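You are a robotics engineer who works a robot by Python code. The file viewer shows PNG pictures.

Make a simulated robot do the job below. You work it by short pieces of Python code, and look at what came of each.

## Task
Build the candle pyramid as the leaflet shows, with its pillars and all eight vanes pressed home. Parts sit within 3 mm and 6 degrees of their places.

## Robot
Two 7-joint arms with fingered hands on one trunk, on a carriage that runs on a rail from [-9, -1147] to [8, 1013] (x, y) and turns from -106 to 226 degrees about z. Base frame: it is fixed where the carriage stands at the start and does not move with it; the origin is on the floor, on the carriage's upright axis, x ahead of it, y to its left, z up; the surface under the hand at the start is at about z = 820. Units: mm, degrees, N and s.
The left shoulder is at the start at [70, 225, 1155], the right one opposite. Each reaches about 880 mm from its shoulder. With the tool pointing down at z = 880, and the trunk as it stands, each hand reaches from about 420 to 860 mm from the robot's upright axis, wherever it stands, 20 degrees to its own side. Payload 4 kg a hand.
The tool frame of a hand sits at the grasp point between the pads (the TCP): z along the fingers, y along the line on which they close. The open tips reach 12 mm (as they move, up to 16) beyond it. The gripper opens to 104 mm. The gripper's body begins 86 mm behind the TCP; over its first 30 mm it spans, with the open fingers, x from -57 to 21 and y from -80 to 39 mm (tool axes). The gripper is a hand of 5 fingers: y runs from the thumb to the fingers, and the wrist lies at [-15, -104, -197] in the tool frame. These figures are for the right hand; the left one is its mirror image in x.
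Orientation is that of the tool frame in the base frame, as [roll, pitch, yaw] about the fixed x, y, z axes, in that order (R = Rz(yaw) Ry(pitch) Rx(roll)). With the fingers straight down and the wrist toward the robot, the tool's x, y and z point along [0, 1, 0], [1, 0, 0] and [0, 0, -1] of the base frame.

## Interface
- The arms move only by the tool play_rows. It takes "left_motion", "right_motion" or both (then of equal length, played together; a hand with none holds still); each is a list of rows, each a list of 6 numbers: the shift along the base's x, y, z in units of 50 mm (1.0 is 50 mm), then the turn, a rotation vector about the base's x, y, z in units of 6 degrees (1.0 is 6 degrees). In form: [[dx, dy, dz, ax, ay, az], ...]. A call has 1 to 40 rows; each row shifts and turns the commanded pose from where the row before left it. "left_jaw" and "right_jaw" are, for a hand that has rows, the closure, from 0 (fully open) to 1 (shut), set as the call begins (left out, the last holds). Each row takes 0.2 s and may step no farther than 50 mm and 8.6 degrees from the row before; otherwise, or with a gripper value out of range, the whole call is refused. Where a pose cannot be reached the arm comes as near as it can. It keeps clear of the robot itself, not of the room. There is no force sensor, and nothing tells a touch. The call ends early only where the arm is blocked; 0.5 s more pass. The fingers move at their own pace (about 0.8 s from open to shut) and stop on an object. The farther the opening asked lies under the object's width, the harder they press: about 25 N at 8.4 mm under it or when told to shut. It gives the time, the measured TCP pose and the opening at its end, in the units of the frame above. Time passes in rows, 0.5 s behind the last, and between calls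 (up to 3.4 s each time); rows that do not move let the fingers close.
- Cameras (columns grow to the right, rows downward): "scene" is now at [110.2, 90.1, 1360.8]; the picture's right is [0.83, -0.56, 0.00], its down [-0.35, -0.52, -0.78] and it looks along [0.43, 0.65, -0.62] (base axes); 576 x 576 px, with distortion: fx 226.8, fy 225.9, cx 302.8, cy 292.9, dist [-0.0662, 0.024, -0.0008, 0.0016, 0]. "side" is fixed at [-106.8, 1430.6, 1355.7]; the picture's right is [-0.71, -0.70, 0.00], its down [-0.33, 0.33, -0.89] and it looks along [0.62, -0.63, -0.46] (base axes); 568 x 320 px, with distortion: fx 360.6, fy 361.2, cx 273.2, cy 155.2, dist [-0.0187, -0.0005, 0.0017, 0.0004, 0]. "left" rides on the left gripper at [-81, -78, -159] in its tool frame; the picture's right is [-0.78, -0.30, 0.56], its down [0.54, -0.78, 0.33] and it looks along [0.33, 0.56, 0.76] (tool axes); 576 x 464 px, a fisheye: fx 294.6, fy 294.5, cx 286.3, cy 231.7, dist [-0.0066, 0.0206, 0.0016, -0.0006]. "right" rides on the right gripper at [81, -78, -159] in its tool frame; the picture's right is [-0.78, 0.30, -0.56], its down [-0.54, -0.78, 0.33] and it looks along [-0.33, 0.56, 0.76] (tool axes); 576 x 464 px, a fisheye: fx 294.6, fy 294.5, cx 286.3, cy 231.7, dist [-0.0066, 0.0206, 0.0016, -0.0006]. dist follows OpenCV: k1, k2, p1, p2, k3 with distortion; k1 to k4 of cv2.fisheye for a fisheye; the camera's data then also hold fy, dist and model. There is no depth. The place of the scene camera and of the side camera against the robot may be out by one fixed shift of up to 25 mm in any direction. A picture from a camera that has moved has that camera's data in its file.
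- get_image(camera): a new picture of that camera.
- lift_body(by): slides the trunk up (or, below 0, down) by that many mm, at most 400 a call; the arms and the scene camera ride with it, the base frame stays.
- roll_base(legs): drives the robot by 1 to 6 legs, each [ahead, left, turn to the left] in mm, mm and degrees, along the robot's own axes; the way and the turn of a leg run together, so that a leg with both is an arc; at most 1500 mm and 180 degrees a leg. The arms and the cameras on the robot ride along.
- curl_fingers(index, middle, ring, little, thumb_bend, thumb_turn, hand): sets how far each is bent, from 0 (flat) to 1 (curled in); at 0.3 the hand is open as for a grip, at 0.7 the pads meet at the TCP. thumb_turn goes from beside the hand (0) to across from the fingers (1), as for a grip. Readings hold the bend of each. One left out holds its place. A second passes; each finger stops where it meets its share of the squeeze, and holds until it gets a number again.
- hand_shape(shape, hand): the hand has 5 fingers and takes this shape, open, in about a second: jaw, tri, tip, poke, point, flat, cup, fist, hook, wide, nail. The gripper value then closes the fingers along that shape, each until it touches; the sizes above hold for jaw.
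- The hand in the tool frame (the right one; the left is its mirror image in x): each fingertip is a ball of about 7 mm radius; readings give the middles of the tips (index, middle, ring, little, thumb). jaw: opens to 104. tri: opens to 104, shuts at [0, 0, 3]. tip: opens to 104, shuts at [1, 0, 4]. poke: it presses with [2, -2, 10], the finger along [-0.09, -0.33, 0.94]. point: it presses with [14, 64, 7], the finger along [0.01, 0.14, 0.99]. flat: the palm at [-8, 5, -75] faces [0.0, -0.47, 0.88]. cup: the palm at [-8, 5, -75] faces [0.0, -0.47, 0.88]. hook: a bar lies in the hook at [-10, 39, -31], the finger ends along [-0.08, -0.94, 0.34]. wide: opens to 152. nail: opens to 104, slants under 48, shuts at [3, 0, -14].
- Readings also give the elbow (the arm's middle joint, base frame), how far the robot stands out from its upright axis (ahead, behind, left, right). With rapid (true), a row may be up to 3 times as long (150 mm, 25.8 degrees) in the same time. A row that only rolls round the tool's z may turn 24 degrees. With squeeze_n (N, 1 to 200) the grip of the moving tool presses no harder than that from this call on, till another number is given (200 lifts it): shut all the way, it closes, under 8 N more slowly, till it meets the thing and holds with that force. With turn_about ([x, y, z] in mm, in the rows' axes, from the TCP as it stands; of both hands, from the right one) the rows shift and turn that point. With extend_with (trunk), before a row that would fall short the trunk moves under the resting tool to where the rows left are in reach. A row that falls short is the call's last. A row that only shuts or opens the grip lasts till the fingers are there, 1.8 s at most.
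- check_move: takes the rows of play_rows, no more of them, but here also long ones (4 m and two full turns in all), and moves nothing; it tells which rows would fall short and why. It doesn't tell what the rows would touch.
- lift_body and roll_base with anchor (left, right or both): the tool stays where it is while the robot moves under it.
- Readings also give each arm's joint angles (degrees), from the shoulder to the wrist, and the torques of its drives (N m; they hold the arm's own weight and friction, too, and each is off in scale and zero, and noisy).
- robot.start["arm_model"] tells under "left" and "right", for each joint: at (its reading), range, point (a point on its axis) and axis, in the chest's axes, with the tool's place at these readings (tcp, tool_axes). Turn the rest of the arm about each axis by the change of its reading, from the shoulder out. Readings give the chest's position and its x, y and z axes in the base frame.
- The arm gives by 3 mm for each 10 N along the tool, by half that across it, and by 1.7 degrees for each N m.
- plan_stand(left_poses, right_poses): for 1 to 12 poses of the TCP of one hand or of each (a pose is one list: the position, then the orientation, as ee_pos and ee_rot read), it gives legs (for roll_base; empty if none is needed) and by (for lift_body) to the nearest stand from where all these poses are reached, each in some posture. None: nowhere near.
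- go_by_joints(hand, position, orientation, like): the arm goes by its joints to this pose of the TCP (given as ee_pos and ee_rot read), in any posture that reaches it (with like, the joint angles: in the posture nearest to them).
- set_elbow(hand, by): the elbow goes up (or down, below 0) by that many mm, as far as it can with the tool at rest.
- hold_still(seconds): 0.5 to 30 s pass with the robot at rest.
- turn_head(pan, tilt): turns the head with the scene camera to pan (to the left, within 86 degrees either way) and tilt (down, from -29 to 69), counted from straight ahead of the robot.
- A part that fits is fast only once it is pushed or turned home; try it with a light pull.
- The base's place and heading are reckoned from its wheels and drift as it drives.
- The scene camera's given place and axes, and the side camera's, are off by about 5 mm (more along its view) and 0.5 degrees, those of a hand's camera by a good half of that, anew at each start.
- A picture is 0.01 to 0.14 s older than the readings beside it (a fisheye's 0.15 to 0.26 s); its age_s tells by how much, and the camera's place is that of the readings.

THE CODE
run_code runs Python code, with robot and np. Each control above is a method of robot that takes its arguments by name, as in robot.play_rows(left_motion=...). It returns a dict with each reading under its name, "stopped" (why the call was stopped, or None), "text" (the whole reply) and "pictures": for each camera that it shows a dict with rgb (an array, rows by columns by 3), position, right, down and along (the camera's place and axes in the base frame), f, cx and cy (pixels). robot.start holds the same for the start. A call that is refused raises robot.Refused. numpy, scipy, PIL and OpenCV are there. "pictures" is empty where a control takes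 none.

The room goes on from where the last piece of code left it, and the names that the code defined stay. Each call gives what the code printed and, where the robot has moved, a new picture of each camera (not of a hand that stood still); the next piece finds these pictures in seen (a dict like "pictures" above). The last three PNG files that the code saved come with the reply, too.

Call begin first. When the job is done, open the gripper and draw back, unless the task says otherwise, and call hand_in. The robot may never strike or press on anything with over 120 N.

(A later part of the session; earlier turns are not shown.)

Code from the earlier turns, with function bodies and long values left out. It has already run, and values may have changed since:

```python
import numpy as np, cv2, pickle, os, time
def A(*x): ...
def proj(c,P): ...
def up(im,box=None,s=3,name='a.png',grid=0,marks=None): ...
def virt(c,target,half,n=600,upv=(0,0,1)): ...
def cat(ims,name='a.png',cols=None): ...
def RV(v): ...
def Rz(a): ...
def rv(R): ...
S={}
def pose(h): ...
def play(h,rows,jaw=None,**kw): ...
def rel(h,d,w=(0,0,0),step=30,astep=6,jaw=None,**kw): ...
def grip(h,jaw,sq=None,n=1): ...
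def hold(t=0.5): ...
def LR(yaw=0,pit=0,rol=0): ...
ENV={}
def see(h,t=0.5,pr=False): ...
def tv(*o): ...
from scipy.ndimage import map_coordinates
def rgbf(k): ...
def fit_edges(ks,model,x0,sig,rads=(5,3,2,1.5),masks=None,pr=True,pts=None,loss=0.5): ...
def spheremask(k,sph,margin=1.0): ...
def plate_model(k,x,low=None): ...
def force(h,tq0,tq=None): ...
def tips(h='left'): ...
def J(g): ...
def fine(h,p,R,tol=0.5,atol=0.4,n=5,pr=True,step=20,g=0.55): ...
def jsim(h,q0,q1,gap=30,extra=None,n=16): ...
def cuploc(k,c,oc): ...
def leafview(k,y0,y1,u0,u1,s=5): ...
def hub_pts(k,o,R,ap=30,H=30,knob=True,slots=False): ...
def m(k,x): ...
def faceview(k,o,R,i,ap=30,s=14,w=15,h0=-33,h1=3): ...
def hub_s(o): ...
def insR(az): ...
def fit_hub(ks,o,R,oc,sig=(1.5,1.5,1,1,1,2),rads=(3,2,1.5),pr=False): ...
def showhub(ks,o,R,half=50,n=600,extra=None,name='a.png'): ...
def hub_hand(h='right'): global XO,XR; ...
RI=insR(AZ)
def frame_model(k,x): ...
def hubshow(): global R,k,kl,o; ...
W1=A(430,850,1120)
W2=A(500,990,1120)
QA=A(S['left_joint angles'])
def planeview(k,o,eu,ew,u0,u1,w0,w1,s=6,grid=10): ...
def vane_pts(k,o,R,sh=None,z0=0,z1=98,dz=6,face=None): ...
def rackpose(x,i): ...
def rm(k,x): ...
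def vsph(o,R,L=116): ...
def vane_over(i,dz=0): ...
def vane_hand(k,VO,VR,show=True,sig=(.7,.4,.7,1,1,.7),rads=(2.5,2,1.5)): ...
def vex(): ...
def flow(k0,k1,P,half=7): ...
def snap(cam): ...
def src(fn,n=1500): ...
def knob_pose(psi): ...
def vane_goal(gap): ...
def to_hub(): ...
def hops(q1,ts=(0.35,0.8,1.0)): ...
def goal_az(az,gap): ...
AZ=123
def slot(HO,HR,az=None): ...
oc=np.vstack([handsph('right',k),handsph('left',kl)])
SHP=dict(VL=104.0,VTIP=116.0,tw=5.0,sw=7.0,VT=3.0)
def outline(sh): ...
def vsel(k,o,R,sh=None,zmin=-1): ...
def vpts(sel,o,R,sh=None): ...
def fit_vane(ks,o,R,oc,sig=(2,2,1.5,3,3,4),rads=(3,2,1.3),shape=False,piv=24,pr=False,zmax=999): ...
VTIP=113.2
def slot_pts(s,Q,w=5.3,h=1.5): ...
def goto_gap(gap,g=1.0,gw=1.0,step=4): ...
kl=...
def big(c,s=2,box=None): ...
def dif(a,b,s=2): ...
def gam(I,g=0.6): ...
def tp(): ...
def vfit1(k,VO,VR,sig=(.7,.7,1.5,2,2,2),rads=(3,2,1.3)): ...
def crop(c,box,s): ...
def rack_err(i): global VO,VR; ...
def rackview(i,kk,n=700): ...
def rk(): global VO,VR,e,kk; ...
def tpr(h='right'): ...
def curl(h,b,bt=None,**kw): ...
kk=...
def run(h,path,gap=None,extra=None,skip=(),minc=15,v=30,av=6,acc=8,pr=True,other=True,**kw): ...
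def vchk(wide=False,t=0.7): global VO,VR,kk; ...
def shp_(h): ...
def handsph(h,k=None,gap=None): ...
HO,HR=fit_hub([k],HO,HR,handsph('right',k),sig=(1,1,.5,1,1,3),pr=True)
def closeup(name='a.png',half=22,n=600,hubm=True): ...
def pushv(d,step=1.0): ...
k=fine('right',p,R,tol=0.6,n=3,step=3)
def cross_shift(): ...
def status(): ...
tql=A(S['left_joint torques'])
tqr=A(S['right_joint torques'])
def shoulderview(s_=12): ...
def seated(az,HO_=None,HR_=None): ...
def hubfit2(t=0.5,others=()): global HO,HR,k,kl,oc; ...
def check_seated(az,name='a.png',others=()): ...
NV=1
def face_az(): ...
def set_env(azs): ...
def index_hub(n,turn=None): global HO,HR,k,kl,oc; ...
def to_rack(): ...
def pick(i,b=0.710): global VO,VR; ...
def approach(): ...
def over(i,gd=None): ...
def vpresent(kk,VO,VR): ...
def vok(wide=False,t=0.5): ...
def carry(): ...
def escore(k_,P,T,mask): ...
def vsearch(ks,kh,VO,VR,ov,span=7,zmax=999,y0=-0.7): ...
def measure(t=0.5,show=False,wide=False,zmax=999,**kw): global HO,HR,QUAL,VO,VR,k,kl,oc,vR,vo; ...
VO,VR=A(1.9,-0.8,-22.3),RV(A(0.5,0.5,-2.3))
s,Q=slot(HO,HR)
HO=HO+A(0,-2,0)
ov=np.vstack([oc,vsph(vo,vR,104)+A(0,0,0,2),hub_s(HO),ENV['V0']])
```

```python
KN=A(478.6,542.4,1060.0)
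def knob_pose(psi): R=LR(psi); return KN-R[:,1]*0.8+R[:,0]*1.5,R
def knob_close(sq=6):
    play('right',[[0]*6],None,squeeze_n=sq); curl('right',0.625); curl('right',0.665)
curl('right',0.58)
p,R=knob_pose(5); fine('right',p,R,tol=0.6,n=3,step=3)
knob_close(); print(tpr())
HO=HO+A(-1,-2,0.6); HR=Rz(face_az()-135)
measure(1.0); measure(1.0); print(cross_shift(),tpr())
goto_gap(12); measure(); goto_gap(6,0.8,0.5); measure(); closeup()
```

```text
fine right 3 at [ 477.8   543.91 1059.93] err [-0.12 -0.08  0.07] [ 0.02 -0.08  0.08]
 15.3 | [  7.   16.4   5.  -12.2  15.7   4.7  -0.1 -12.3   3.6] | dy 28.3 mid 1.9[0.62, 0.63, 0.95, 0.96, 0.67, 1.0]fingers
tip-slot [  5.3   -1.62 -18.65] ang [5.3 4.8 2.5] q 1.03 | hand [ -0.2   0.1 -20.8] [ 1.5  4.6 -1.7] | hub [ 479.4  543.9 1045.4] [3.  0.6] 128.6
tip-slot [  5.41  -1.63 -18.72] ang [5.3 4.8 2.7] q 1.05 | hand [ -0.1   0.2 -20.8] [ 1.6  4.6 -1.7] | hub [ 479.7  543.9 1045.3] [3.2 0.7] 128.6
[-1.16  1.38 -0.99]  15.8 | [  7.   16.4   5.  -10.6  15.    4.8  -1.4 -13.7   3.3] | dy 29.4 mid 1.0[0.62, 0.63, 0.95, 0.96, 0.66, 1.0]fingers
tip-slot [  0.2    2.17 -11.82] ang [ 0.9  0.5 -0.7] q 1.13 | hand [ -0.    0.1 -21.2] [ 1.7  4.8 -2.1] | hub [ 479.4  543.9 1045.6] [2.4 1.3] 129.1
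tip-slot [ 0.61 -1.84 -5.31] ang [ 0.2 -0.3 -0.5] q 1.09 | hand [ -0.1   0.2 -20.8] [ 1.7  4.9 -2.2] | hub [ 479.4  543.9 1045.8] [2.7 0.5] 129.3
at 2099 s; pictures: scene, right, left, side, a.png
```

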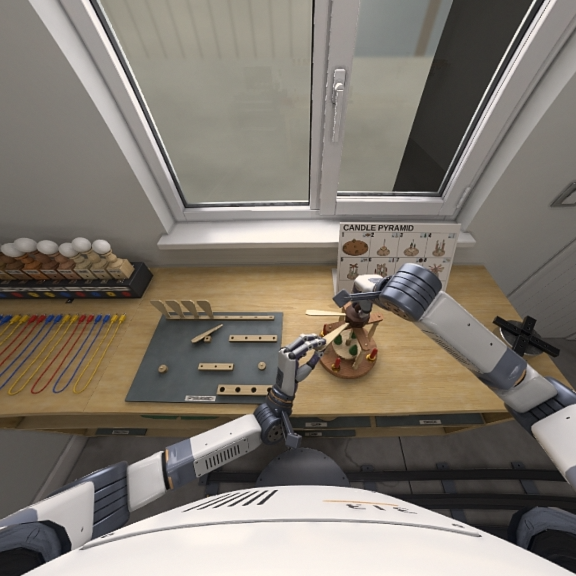

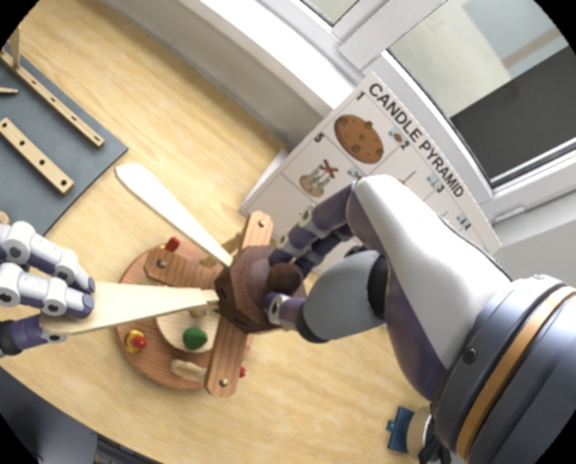

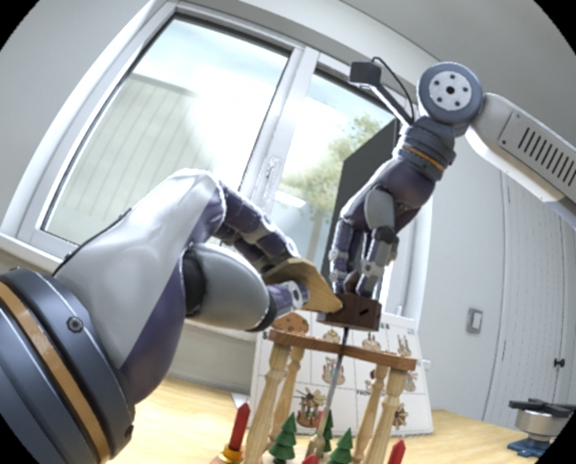

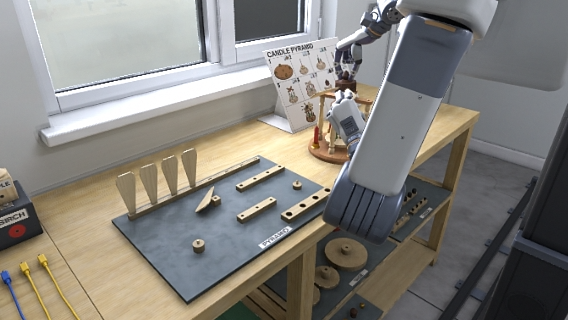

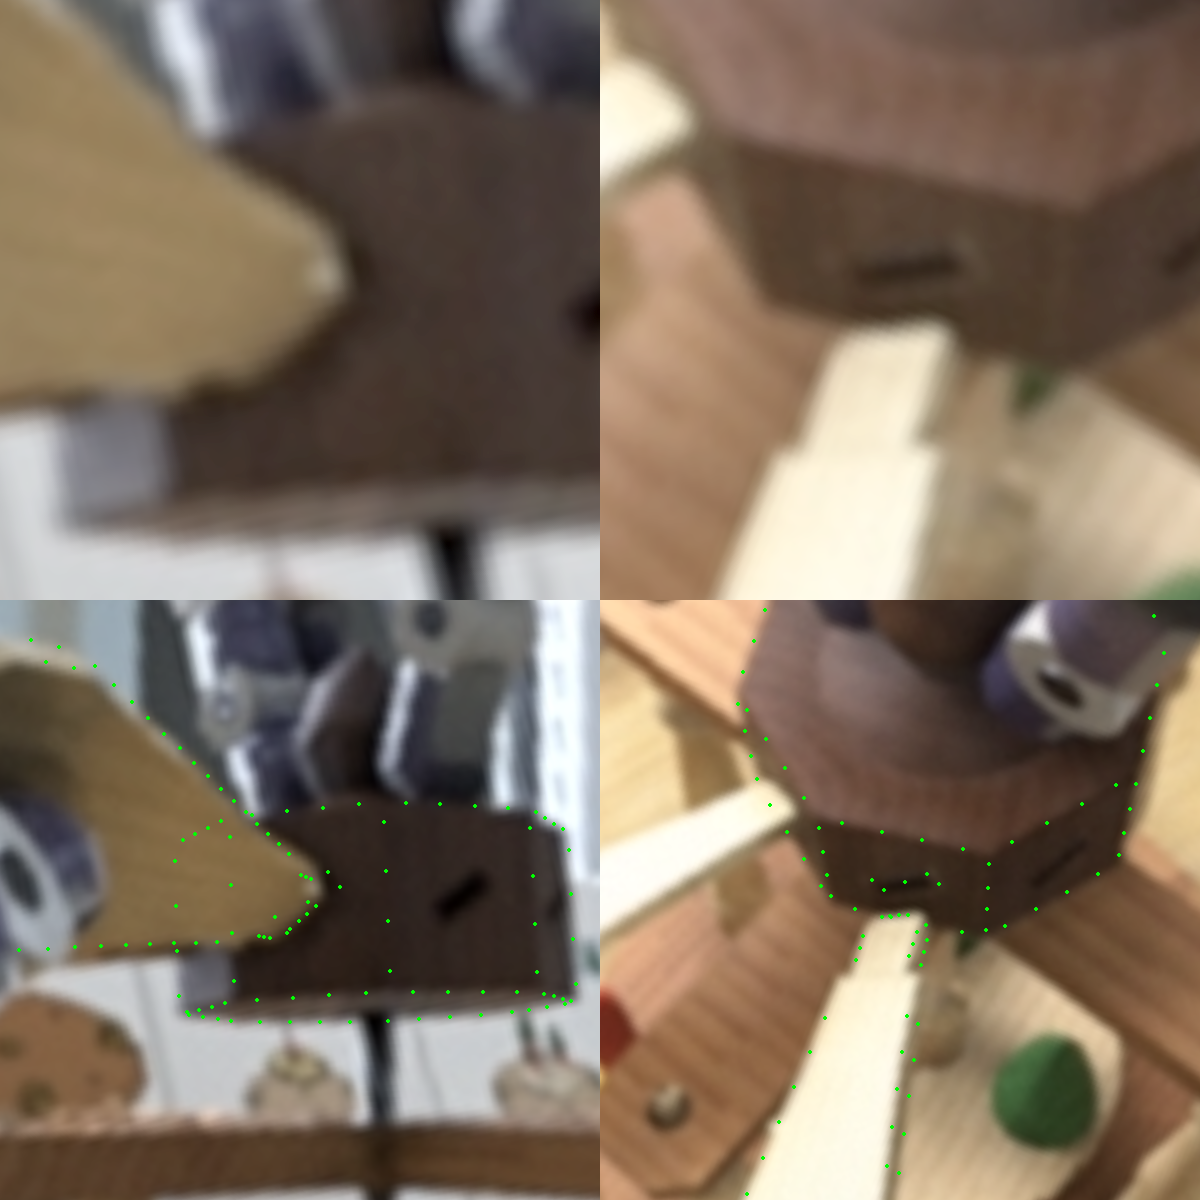

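```python
def home_in(n=7):
    s,Q=slot(HO,HR); e=Q.T@(vo+vR[:,2]*VTIP-s)
    for it in range(n):
        if abs(e[0])<0.7 and abs(e[1])<0.55 and e[2]>-4.2: return True
        goto_gap(max(2.5,min(3.5,-e[2]-0.6)) if -e[2]<5 else 4,0.5,0.0,step=2); e,w=measure()
    return abs(e[0])<0.8 and abs(e[1])<0.65
def enter():
    global tql,tqr
    tql=A(S['left_joint torques']); tqr=A(S['right_joint torques']); z0=VO[2]
    goto_gap(-3,0.4,0.0,step=1.5); e,w=measure(zmax=106)
    return e,w,VO[2]-z0
if home_in(): print(enter())
closeup()
```

```text
tip-slot [-0.14 -1.06 -3.96] ang [ 0.2 -0.3 -0.2] q 1.08 | hand [ -0.4  -0.  -21.2] [ 1.9  4.8 -1.7] | hub [ 479.2  544.  1046. ] [2.7 0.4] 129.1
tip-slot [ 0.34 -0.38 -3.28] ang [ 0.2 -0.5 -0.1] q 1.09 | hand [  0.    0.3 -21.1] [ 1.8  4.7 -1.6] | hub [ 479.2  544.  1046. ] [2.7 0.5] 129.3
tip-slot [0.51 0.24 2.7 ] ang [ 0.3 -0.9 -0.3] q 1.07 | hand [  0.3   0.2 -21. ] [ 1.7  4.6 -2.1] | hub [ 479.2  543.9 1046. ] [2.9 0.6] 129.6
(array([0.51, 0.24, 2.7 ]), array([ 0.29, -0.86, -0.29]), np.float64(0.14932401942582274))
at 2103 s; pictures: scene, left, side, a.png
```

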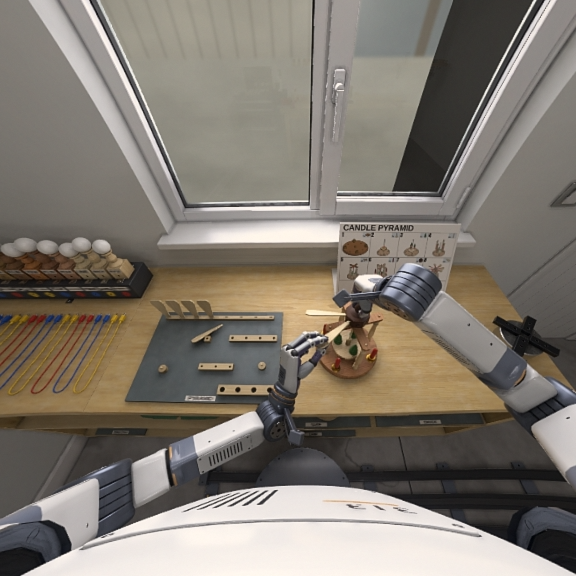

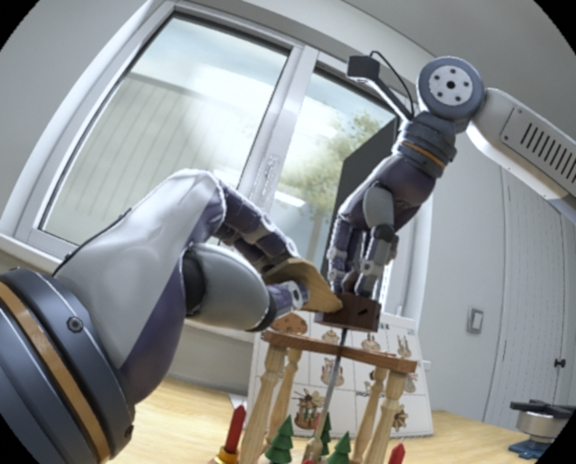

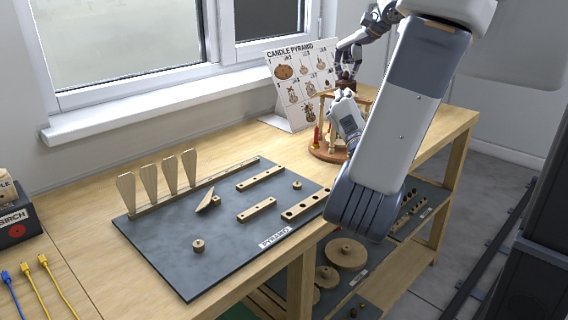

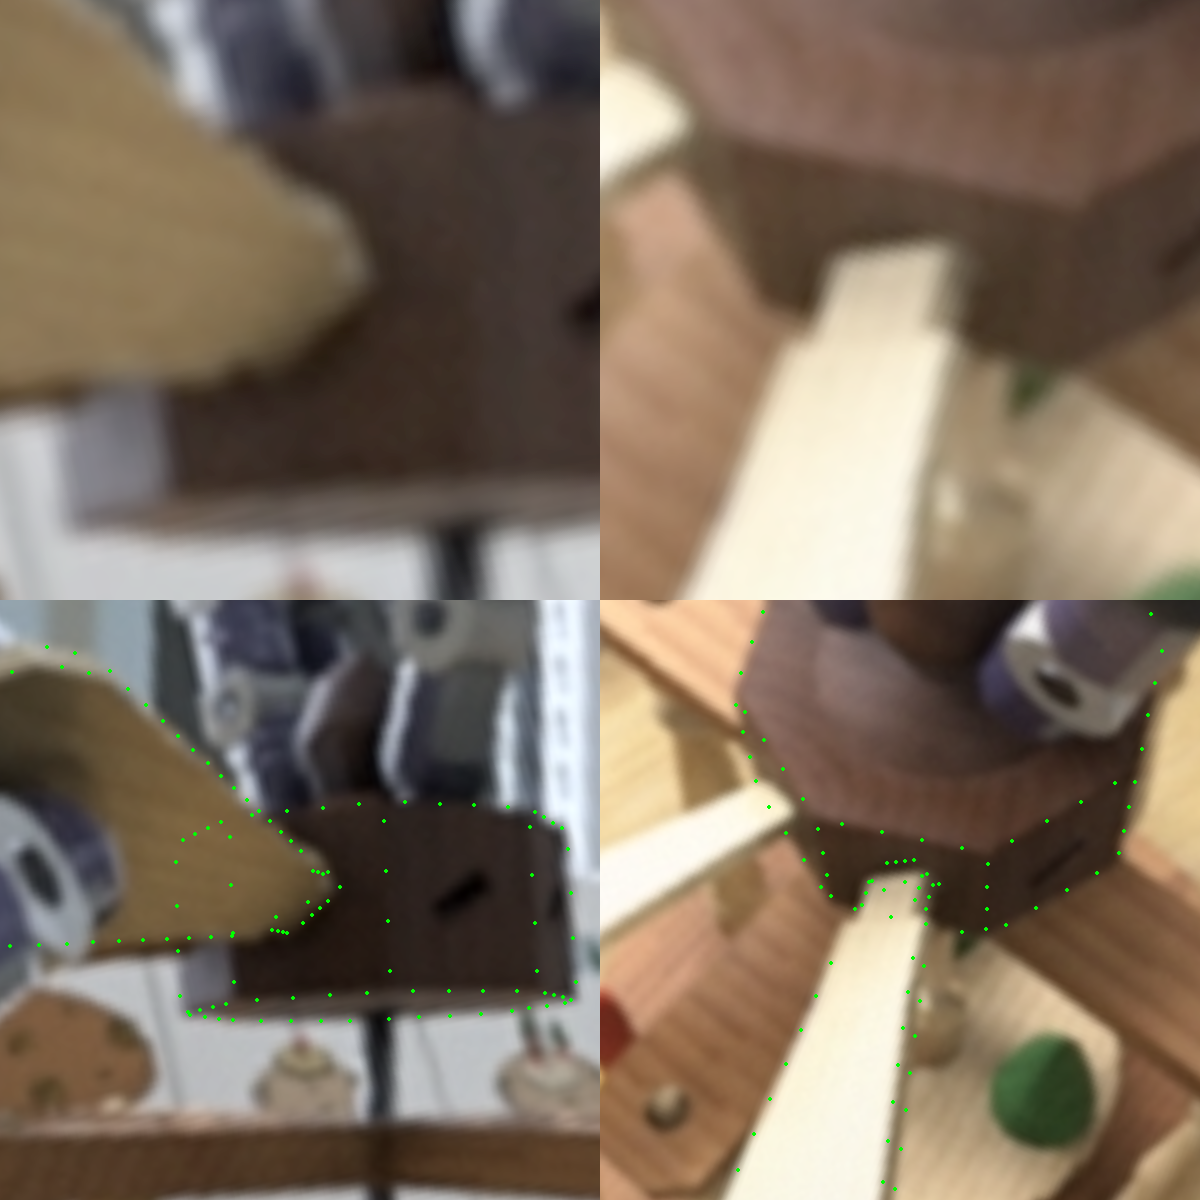

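```python
def status(cs=True):
    e,w=measure(zmax=100); s,Q=slot(HO,HR); FL=force('left',tql)@Q
    print('      FL',np.round(FL,1),'cross',np.round(cross_shift(),1) if cs else '','dy %.1f'%((tips('left')[1]+tips('left')[4])/2-tips('left')[7]))
    return e,w,FL[2]
def press(fmax=6.5):
    global tql
    s,Q=slot(HO,HR); e=Q.T@(vo+vR[:,2]*VTIP-s)
    pushv(max(0,8.3-e[2]),1.5); e,w,f=status(False)
    if e[2]<6.5: print('NOT SLIDING IN'); return False
    play('right',[[0]*6],None,squeeze_n=12); curl('right',0.67)
    play('left',[[0]*6],None,squeeze_n=12); curl('left',0.712)
    hold(0.5); tql=A(S['left_joint torques']); z0=VO[2]; n=0; fs=[]
    for i in range(7):
        pushv(1.5); n+=1; e,w,f=status(); fs.append(f)
        if f>fmax or VO[2]<z0-5: break
    ims=[shoulderview()]
    pushv(-1.5*n+0.5,1.5); e,w,f=status(False); z1=VO[2]
    for i in range(4):
        pushv(-1.3); e,w,f=status(False)
        if f<-2.5 or VO[2]>z1+2.5 or e[2]<6.8: break
    ims.append(shoulderview()); print('max push %.1f, pull %.1f, depth %.1f'%(max(fs),f,e[2])); cat(ims,'b.png')
    return e[2]>7.6
ok=press(); print(ok); closeup()
```

```text
tip-slot [ 0.61 -0.01  8.92] ang [ 0.5 -0.8 -0.2] q 1.06 | hand [  0.1   0.4 -20.7] [ 1.9  4.9 -1.9] | hub [ 479.1  543.8 1046.1] [2.9 0.6] 129.8
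      FL [-0.1  0.1  0.4] cross  dy 16.0
tip-slot [ 0.64 -0.09 10.39] ang [-2.   0.8 -2.7] q 1.02 | hand [  0.1  -0.6 -19.5] [ 1.2  5.2 -4.2] | hub [ 479.   543.3 1046. ] [ 3.2 -0.2] 127.5
      FL [-0.2  0.4  1.9] cross [-1.6  1.4 -0.7] dy 13.6
tip-slot [-0.19 -0.7  12.11] ang [ 1.2  0.2 -3.6] q 1.07 | hand [  0.3  -0.2 -19.5] [ 2.6  4.4 -5.2] | hub [ 478.6  543.  1045.9] [2.2 1. ] 128.5
      FL [-0.2 -0.8  0.9] cross [-1.6  1.4 -0.5] dy 13.6
tip-slot [-0.07 -0.4  12.24] ang [ 1.6 -0.2 -3.5] q 1.08 | hand [  0.8  -0.2 -19.6] [ 2.5  4.  -5.1] | hub [ 479.4  542.3 1046.1] [2.1 1.3] 128.8
      FL [-0.4  0.1  2.5] cross [-1.5  1.5 -0.6] dy 13.6
tip-slot [ 0.23  0.49 11.55] ang [ 1.1 -0.1 -5.6] q 1.10 | hand [  0.7  -0.6 -20.3] [ 1.8  4.  -7. ] | hub [ 479.5  542.  1045.8] [1.8 1.3] 128.8
      FL [-0.1  0.3  4.2] cross [-1.4  1.4 -0.9] dy 13.6
tip-slot [ 0.77  0.42 12.01] ang [ 1.3  0.3 -6.4] q 1.12 | hand [  0.5  -0.3 -19.9] [ 1.7  4.5 -8. ] | hub [ 480.2  541.3 1045.7] [1.9 1.5] 129.1
      FL [0.3 0.6 5.5] cross [-1.2  0.6 -0.9] dy 13.6
tip-slot [ 0.49  0.43 12.86] ang [ 1.9  0.  -8.4] q 1.10 | hand [  0.9  -0.4 -20.2] [ 1.8  4.1 -9.9] | hub [ 480.5  541.  1045.7] [1.6 1.9] 129.2
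      FL [-0.1  0.5  6.5] cross [-1.3  0.4 -0.6] dy 13.6
tip-slot [ 0.41  0.2  16.92] ang [ 1.   0.2 -9.9] q 1.04 | hand [  0.5  -0.2 -21.8] [  2.4   4.2 -11.6] | hub [ 478.8  542.7 1045.8] [2.4 1.1] 128.2
      FL [-0.2  0.4  2.2] cross [-1.7  0.7 -0.7] dy 9.9
tip-slot [-0.22  1.02 11.02] ang [ 0.9 -1.  -8.9] q 1.05 | hand [  0.8   1.4 -19.3] [  2.7   3.7 -10.5] | hub [ 477.9  543.6 1046.1] [2.7 0.4] 128.5
      FL [-0.1 -0.2 -0.7] cross  dy 12.5
tip-slot [-1.32 -0.33  9.1 ] ang [  2.3  -1.8 -10.4] q 1.11 | hand [  1.1   1.2 -18.8] [  3.4   3.2 -11.8] | hub [ 478.   542.9 1046. ] [2.3 0.5] 129.2
      FL [ 0.1 -0.7 -0.1] cross  dy 13.6
tip-slot [-0.76  0.58 11.72] ang [  1.3  -1.9 -12. ] q 1.09 | hand [  0.3   1.2 -16.3] [  2.5   3.8 -13.2] | hub [ 477.9  543.2 1046. ] [ 2.6 -0. ] 129.5
      FL [-0.1 -0.6 -0.7] cross  dy 13.3
max push 6.5, pull -0.7, depth 11.7
True
at 2122 s; pictures: scene, side, b.png, a.png
```

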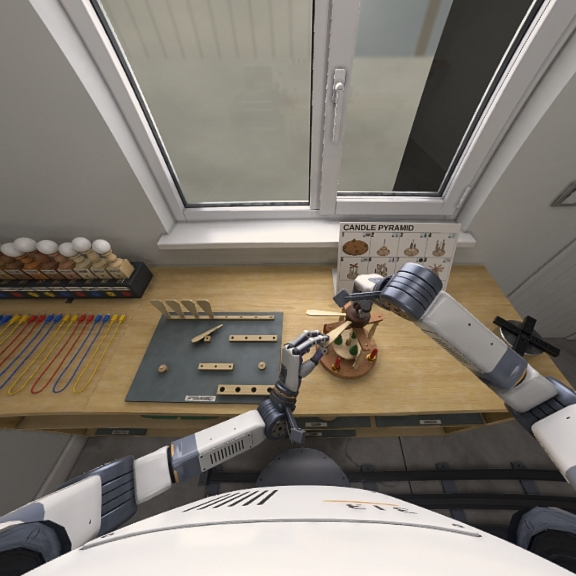

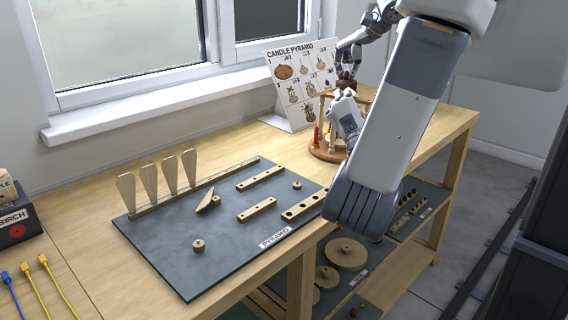

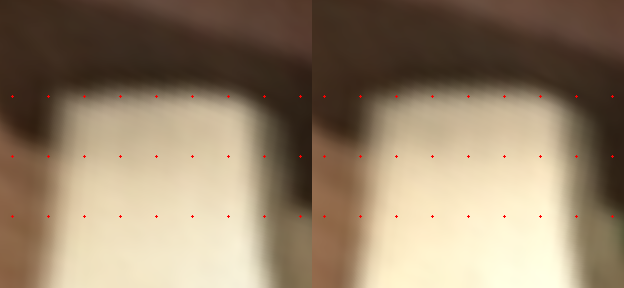

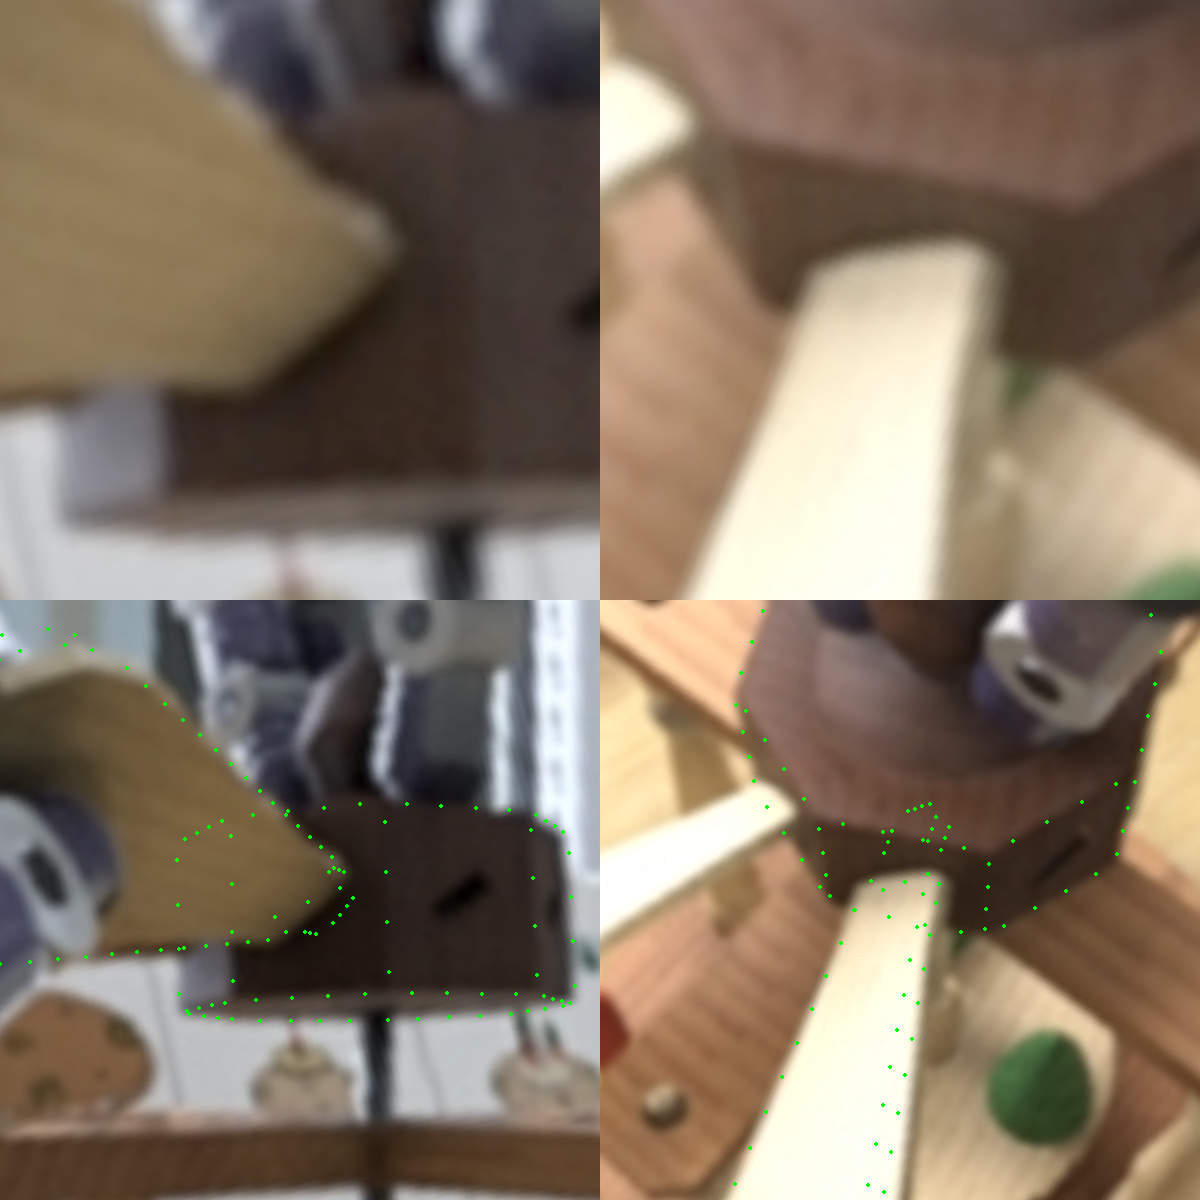

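```python
def others_az(n): return [AZ-45*(j+1) for j in range(n)]
def seat_status(n,t=0.5,pr=True):
    """vane at AZ seeded from the hub; n others are seated"""
    global kl,k,HO,HR,oc,vo,vR
    kl=see('left',t); k=see('right',0); oc=np.vstack([handsph('right',k),handsph('left',kl)])
    oth=[vsph(*seated(a),104)+A(0,0,0,1) for a in others_az(n)]
    HO,HR=fit_hub([k,kl],HO,HR,np.vstack([oc,vsph(*seated(AZ),104)+A(0,0,0,1)]+oth),sig=(2,2,1,2,2,2))
    o0,Q=seated(AZ)
    vo,vR=fit_vane([kl,k],o0,Q,np.vstack([oc]+oth),sig=(.4,.4,2,1.5,1.5,1.5),piv=104,zmax=100,rads=(3,2,1.3))
    off=Q.T@(vo+vR[:,2]*104-o0-Q[:,2]*104); FL=force('left',tql)@Q; zin=(kl['R'].T@(vo-kl['p']))[2]
    if pr: print('shoulder',np.round(off,1),'ang',np.round(rv(Q.T@vR),1),'in hand z %.1f'%zin,'F %.1f'%FL[2],'| hub',np.round(HO,1),np.round(HR[:2,2]*57.3,1),round(face_az(),1))
    return off,rv(Q.T@vR),FL[2],zin
ims=[]
seat_status(NV); ims.append(shoulderview())
for i in range(3):
    pushv(-1.7); seat_status(NV); ims.append(shoulderview())
def let_go(n):
    play('left',[[0]*6],None,squeeze_n=3); curl('left',0.64); s,Q=slot(HO,HR); rel('left',-Q[:,2]*45,step=8)
    r=seat_status(n); 
    return r,[up(v,None,1,None,marks=proj(v,np.vstack([vpts(vsel(kk,vo,vR),vo,vR)[0],hub_pts(kk,HO,HR,29.8,28)[0]]))) for kk in (kl,k) for v in [virt(kk,vo+vR[:,2]*65,80,700)]]
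r,I=let_go(NV); ims.append(shoulderview()); cat(ims,'b.png'); cat(I,'a.png')
```

```text
shoulder [ 0.2 -0.1  0. ] ang [ 0.3 -0.3  0.1] in hand z -18.5 F 0.3 | hub [ 478.1  543.1 1046.1] [ 2.8 -0. ] 129.5
shoulder [ 0.2 -0.  -0. ] ang [ 0.3 -0.3  0.1] in hand z -17.6 F -3.2 | hub [ 478.   543.4 1046.1] [ 2.7 -0. ] 129.6
shoulder [ 0.3 -0.1 -0.1] ang [ 0.2 -0.5  0.1] in hand z -17.7 F -4.0 | hub [ 477.8  543.4 1045.9] [ 2.7 -0.3] 129.5
shoulder [ 0.2 -0.1  0.4] ang [ 0.3 -0.4 -0.1] in hand z -14.2 F -1.3 | hub [ 477.9  543.4 1046.1] [ 2.9 -0.6] 129.5
shoulder [ 0.   0.1 -0.2] ang [ 0.4 -0.2 -0.5] in hand z 32.6 F -2.9 | hub [ 478.3  542.7 1045.7] [ 2.7 -0.5] 128.8
at 2131 s; pictures: scene, left, side, b.png, a.png
```

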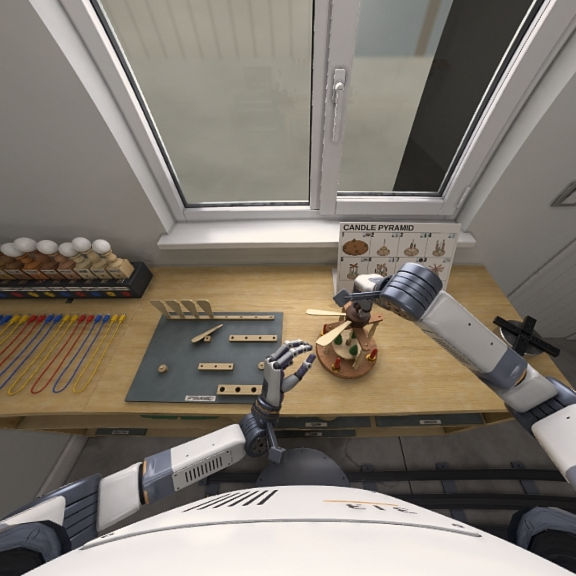

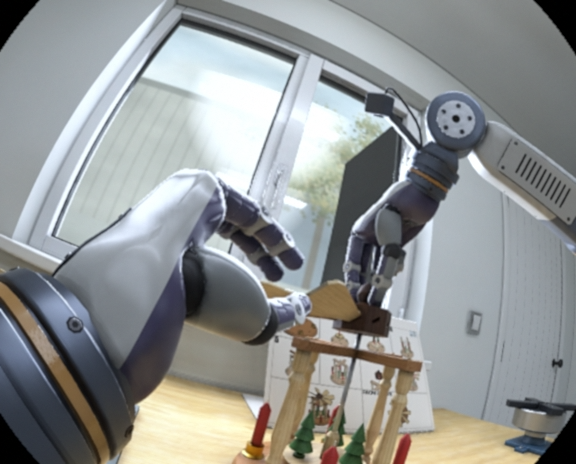

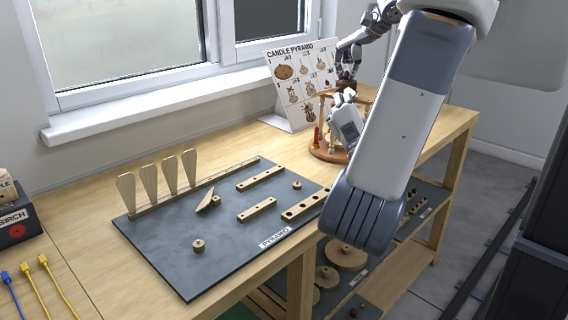

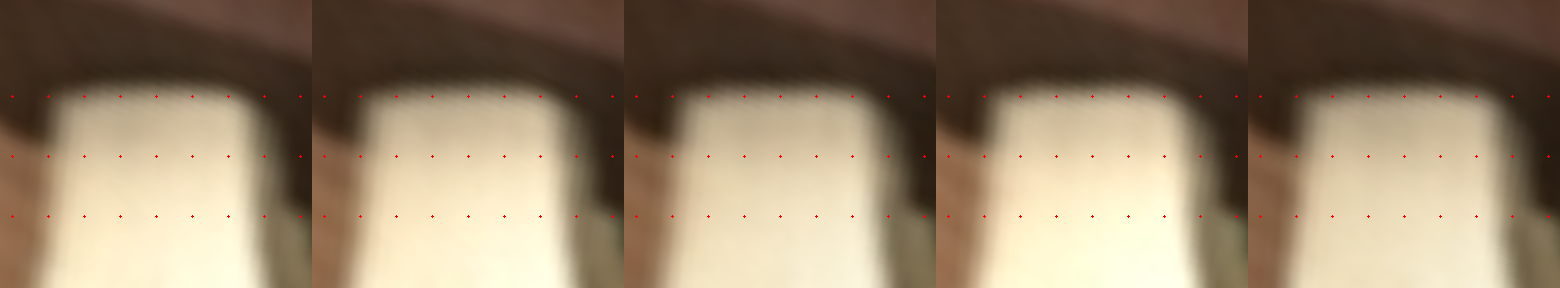

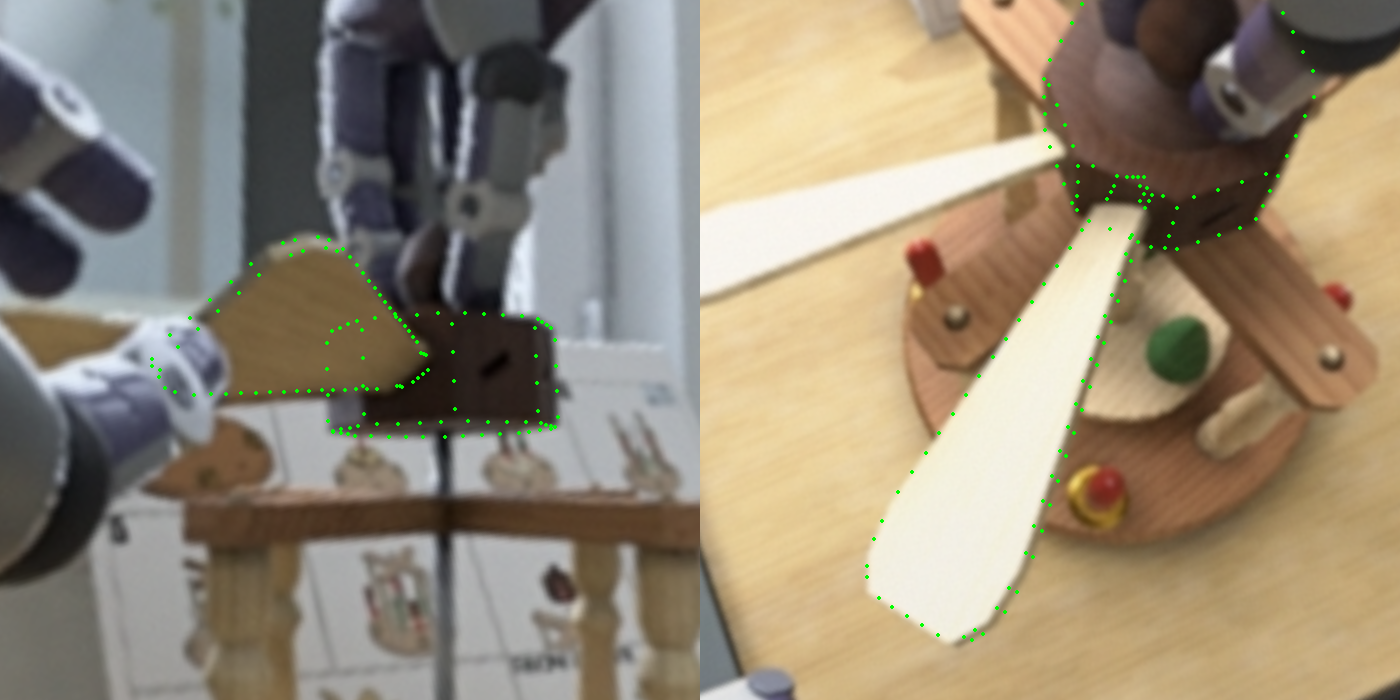

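```python
NV=2
for n in ['index_hub','knob_pose','knob_close','set_env','others_az','to_rack','over','carry','curl','let_go','seat_status']:
    src(n)
```

```text
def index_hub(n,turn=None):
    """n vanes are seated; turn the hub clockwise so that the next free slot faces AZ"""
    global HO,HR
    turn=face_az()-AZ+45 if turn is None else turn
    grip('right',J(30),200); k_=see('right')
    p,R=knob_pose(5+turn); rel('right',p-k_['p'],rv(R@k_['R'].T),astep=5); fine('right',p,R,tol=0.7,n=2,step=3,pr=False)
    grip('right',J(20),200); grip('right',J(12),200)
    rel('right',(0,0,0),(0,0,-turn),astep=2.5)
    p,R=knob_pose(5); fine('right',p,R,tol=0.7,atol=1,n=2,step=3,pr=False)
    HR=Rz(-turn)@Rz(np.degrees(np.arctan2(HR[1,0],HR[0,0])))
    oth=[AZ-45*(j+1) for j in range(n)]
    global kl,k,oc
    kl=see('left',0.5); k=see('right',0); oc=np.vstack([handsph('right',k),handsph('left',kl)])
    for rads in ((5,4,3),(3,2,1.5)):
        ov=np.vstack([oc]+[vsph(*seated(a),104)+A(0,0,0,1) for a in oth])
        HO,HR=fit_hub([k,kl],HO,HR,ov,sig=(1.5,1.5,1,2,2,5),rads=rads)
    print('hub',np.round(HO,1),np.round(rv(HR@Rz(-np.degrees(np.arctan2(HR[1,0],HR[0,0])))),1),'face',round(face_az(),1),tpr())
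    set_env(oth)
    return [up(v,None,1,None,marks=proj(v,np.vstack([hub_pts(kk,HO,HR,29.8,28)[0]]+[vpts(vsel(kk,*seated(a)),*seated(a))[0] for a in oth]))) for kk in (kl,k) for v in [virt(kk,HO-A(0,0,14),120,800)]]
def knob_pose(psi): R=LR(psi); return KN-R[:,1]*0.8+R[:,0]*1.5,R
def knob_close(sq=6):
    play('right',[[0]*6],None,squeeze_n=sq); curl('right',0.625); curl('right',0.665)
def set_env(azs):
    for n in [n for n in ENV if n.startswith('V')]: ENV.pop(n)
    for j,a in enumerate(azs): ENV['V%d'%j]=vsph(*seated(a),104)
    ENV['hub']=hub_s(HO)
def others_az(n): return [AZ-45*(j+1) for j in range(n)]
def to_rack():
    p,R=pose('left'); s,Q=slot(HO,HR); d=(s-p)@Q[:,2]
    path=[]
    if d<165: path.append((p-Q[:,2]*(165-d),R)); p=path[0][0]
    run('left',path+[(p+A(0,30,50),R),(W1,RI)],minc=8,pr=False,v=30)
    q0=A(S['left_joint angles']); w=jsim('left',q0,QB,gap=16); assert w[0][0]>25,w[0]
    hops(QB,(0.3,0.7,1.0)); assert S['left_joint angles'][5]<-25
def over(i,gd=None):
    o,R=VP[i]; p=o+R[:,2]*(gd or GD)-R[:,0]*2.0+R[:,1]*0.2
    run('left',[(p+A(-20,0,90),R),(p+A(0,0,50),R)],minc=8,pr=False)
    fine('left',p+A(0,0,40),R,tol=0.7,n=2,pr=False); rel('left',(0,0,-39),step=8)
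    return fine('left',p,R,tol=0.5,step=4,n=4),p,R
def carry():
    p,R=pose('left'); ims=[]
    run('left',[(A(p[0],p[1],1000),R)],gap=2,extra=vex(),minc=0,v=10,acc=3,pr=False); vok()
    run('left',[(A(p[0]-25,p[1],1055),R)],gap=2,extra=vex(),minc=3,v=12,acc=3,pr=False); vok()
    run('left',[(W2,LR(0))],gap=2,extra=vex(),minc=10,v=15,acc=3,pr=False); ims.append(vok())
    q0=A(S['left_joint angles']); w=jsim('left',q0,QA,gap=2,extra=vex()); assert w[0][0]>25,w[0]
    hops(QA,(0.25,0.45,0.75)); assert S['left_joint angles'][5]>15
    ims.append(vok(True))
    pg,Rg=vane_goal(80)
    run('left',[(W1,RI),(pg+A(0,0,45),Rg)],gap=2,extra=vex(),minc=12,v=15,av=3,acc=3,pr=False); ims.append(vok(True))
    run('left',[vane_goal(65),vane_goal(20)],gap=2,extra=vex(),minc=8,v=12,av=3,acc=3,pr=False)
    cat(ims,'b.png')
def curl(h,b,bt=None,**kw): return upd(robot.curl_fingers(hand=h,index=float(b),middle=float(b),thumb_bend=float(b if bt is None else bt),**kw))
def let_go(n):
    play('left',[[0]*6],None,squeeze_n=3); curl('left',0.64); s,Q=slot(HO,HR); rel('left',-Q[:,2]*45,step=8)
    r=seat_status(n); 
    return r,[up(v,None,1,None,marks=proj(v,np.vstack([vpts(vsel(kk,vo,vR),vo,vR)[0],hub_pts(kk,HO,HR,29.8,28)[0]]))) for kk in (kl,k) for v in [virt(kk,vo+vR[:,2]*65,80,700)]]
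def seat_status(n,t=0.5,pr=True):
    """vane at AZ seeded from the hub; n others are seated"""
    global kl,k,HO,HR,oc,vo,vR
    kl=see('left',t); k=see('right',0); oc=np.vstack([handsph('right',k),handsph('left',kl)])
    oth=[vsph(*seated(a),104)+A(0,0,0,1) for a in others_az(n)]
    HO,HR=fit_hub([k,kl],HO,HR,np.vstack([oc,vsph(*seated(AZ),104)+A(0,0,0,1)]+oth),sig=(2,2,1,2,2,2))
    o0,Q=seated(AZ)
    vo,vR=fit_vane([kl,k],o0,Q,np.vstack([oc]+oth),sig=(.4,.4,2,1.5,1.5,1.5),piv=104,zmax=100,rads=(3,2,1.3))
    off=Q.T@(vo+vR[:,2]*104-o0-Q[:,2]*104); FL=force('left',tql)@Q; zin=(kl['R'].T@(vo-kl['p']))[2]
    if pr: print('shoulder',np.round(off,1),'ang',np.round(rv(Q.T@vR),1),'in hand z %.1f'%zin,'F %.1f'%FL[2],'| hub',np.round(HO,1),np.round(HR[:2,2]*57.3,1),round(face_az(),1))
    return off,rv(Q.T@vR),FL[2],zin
at 2131 s; pictures: none, as the robot has not moved
```

```python
for n in ['measure','approach','goto_gap','home_in','enter','pushv','status','press','vane_goal','face_az','hubfit2']:
    src(n)
```

```text
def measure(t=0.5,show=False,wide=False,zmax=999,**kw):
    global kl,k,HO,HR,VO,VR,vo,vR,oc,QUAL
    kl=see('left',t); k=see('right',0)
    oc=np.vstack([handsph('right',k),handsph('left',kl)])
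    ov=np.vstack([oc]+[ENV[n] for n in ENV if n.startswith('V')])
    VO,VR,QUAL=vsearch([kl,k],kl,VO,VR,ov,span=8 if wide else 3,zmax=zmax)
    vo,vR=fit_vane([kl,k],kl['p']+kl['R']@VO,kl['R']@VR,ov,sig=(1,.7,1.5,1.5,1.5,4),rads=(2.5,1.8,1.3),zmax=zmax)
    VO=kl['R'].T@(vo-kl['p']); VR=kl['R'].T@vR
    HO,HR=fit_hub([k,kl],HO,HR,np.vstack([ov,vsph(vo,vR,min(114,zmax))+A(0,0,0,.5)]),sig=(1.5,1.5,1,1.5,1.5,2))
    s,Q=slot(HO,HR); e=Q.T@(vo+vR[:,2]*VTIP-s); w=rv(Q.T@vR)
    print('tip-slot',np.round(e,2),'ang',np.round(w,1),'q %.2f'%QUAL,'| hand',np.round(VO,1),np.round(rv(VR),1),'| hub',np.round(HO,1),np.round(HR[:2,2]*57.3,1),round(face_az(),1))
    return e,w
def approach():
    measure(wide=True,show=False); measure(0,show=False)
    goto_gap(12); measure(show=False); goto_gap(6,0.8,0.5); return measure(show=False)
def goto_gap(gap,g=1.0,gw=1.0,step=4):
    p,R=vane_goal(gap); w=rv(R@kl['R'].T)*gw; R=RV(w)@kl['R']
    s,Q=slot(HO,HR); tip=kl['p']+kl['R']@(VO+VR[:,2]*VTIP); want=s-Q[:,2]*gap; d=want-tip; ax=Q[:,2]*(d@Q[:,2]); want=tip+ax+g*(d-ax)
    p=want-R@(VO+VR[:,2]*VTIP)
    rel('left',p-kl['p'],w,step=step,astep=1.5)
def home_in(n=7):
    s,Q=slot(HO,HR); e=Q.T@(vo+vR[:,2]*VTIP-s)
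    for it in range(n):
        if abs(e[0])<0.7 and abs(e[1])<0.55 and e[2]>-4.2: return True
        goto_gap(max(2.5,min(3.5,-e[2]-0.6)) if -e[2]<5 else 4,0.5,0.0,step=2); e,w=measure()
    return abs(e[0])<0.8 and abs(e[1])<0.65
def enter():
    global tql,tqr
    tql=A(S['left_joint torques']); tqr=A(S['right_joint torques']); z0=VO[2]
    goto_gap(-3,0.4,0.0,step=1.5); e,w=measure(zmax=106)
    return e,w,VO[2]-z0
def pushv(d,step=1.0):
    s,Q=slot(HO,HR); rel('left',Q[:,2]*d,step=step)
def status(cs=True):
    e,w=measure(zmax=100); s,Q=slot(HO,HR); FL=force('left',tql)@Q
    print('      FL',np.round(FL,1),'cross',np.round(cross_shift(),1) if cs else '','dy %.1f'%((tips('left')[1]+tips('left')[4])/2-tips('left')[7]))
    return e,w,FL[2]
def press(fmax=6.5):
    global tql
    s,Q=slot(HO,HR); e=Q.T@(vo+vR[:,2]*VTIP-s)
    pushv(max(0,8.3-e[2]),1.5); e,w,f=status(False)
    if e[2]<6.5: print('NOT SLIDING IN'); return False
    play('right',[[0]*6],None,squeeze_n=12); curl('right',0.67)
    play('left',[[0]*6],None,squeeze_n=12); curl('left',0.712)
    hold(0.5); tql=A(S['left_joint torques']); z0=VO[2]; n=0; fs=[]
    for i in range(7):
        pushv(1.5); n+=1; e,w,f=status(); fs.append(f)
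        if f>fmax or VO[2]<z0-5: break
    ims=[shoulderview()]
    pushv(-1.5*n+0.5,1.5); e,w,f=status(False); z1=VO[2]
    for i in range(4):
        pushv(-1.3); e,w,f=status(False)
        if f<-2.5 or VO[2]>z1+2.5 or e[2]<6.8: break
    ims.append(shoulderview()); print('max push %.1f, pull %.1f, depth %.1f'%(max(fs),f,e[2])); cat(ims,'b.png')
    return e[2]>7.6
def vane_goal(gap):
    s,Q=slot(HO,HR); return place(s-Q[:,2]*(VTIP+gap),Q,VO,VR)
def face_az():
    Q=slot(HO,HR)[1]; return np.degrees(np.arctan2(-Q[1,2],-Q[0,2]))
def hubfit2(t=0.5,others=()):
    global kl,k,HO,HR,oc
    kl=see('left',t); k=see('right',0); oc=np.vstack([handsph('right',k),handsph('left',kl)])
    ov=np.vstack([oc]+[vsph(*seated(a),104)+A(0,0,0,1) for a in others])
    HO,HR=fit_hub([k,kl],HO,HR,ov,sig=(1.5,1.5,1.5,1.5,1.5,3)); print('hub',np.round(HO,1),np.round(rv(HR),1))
at 2131 s; pictures: none, as the robot has not moved
```

```python
for n in ['vsearch','vok','vpresent','pick','slot','seated','force','closeup','shoulderview','play','rel','fine','see','hops']:
    src(n)
```

```text
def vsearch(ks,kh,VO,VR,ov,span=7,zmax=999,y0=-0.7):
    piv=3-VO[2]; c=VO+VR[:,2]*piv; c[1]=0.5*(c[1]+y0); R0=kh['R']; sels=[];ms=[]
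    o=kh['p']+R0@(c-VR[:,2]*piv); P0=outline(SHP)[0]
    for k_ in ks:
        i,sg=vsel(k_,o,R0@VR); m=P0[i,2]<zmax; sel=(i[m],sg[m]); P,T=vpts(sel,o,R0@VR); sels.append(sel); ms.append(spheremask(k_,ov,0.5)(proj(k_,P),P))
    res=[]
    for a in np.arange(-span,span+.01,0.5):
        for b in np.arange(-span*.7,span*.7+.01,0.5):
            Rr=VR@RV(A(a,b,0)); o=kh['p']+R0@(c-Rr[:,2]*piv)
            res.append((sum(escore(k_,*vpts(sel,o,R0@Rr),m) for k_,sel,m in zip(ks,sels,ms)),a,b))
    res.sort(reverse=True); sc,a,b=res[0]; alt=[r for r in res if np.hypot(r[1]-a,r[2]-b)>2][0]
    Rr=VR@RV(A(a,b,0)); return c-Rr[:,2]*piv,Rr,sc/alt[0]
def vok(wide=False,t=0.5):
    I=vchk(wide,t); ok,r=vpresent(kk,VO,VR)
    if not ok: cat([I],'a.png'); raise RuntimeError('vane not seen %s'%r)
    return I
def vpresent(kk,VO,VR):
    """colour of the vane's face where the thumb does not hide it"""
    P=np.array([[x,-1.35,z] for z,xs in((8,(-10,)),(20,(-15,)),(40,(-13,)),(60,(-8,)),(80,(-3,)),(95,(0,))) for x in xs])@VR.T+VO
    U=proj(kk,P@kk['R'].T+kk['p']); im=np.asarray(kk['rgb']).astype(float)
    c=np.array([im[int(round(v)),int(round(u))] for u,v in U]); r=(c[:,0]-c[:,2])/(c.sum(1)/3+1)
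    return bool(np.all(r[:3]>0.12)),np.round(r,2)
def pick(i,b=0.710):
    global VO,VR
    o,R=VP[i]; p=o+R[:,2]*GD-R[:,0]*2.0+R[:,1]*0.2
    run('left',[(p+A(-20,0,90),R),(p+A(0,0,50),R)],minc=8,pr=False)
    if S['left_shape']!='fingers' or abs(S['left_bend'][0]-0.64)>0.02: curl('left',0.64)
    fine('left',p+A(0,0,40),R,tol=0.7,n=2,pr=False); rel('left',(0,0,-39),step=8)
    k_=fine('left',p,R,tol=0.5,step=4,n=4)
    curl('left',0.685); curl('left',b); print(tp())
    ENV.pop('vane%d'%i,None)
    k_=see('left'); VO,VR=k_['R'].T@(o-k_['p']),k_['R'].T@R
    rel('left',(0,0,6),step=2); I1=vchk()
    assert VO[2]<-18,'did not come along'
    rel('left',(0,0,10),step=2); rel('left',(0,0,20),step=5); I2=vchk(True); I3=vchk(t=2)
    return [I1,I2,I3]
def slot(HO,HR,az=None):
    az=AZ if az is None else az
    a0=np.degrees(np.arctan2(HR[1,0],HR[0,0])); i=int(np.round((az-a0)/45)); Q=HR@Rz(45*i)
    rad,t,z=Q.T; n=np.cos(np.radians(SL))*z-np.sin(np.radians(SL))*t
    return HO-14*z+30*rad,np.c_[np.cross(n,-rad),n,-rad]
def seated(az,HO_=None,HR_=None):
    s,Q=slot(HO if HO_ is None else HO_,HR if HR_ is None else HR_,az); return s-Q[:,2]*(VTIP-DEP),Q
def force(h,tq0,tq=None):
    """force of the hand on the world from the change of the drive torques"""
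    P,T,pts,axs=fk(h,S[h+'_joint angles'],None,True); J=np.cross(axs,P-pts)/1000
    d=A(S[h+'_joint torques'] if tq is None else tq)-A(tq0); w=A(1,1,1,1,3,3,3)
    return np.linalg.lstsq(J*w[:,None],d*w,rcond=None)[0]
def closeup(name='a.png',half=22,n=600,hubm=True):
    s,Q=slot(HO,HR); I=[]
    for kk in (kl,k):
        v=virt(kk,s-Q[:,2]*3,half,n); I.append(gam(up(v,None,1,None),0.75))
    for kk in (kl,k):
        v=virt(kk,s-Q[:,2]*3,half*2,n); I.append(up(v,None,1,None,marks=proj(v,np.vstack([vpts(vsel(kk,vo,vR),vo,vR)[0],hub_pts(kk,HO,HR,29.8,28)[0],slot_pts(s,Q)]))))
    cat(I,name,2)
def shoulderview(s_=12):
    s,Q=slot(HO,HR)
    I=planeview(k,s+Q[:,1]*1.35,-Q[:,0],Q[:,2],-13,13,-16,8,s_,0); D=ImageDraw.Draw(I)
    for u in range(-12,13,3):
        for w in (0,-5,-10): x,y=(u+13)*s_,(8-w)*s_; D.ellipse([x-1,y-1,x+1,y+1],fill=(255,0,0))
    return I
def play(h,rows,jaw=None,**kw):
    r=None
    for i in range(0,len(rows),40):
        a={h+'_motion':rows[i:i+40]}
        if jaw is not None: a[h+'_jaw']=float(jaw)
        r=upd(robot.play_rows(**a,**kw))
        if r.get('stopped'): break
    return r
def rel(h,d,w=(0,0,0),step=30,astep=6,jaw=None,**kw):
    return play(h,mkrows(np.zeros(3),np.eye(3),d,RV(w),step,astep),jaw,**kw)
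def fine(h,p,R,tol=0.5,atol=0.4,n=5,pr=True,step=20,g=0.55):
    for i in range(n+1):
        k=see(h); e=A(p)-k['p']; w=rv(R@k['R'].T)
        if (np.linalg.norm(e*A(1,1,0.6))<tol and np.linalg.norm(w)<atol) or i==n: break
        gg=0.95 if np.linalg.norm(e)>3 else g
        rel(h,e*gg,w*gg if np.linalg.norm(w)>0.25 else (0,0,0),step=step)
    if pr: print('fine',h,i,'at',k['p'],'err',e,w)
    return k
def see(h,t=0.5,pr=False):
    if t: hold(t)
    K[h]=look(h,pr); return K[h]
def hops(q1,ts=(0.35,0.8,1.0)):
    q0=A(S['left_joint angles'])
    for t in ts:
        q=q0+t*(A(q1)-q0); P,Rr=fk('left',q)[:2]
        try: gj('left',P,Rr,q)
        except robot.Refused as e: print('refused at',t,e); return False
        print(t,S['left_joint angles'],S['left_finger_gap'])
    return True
at 2131 s; pictures: none, as the robot has not moved
```

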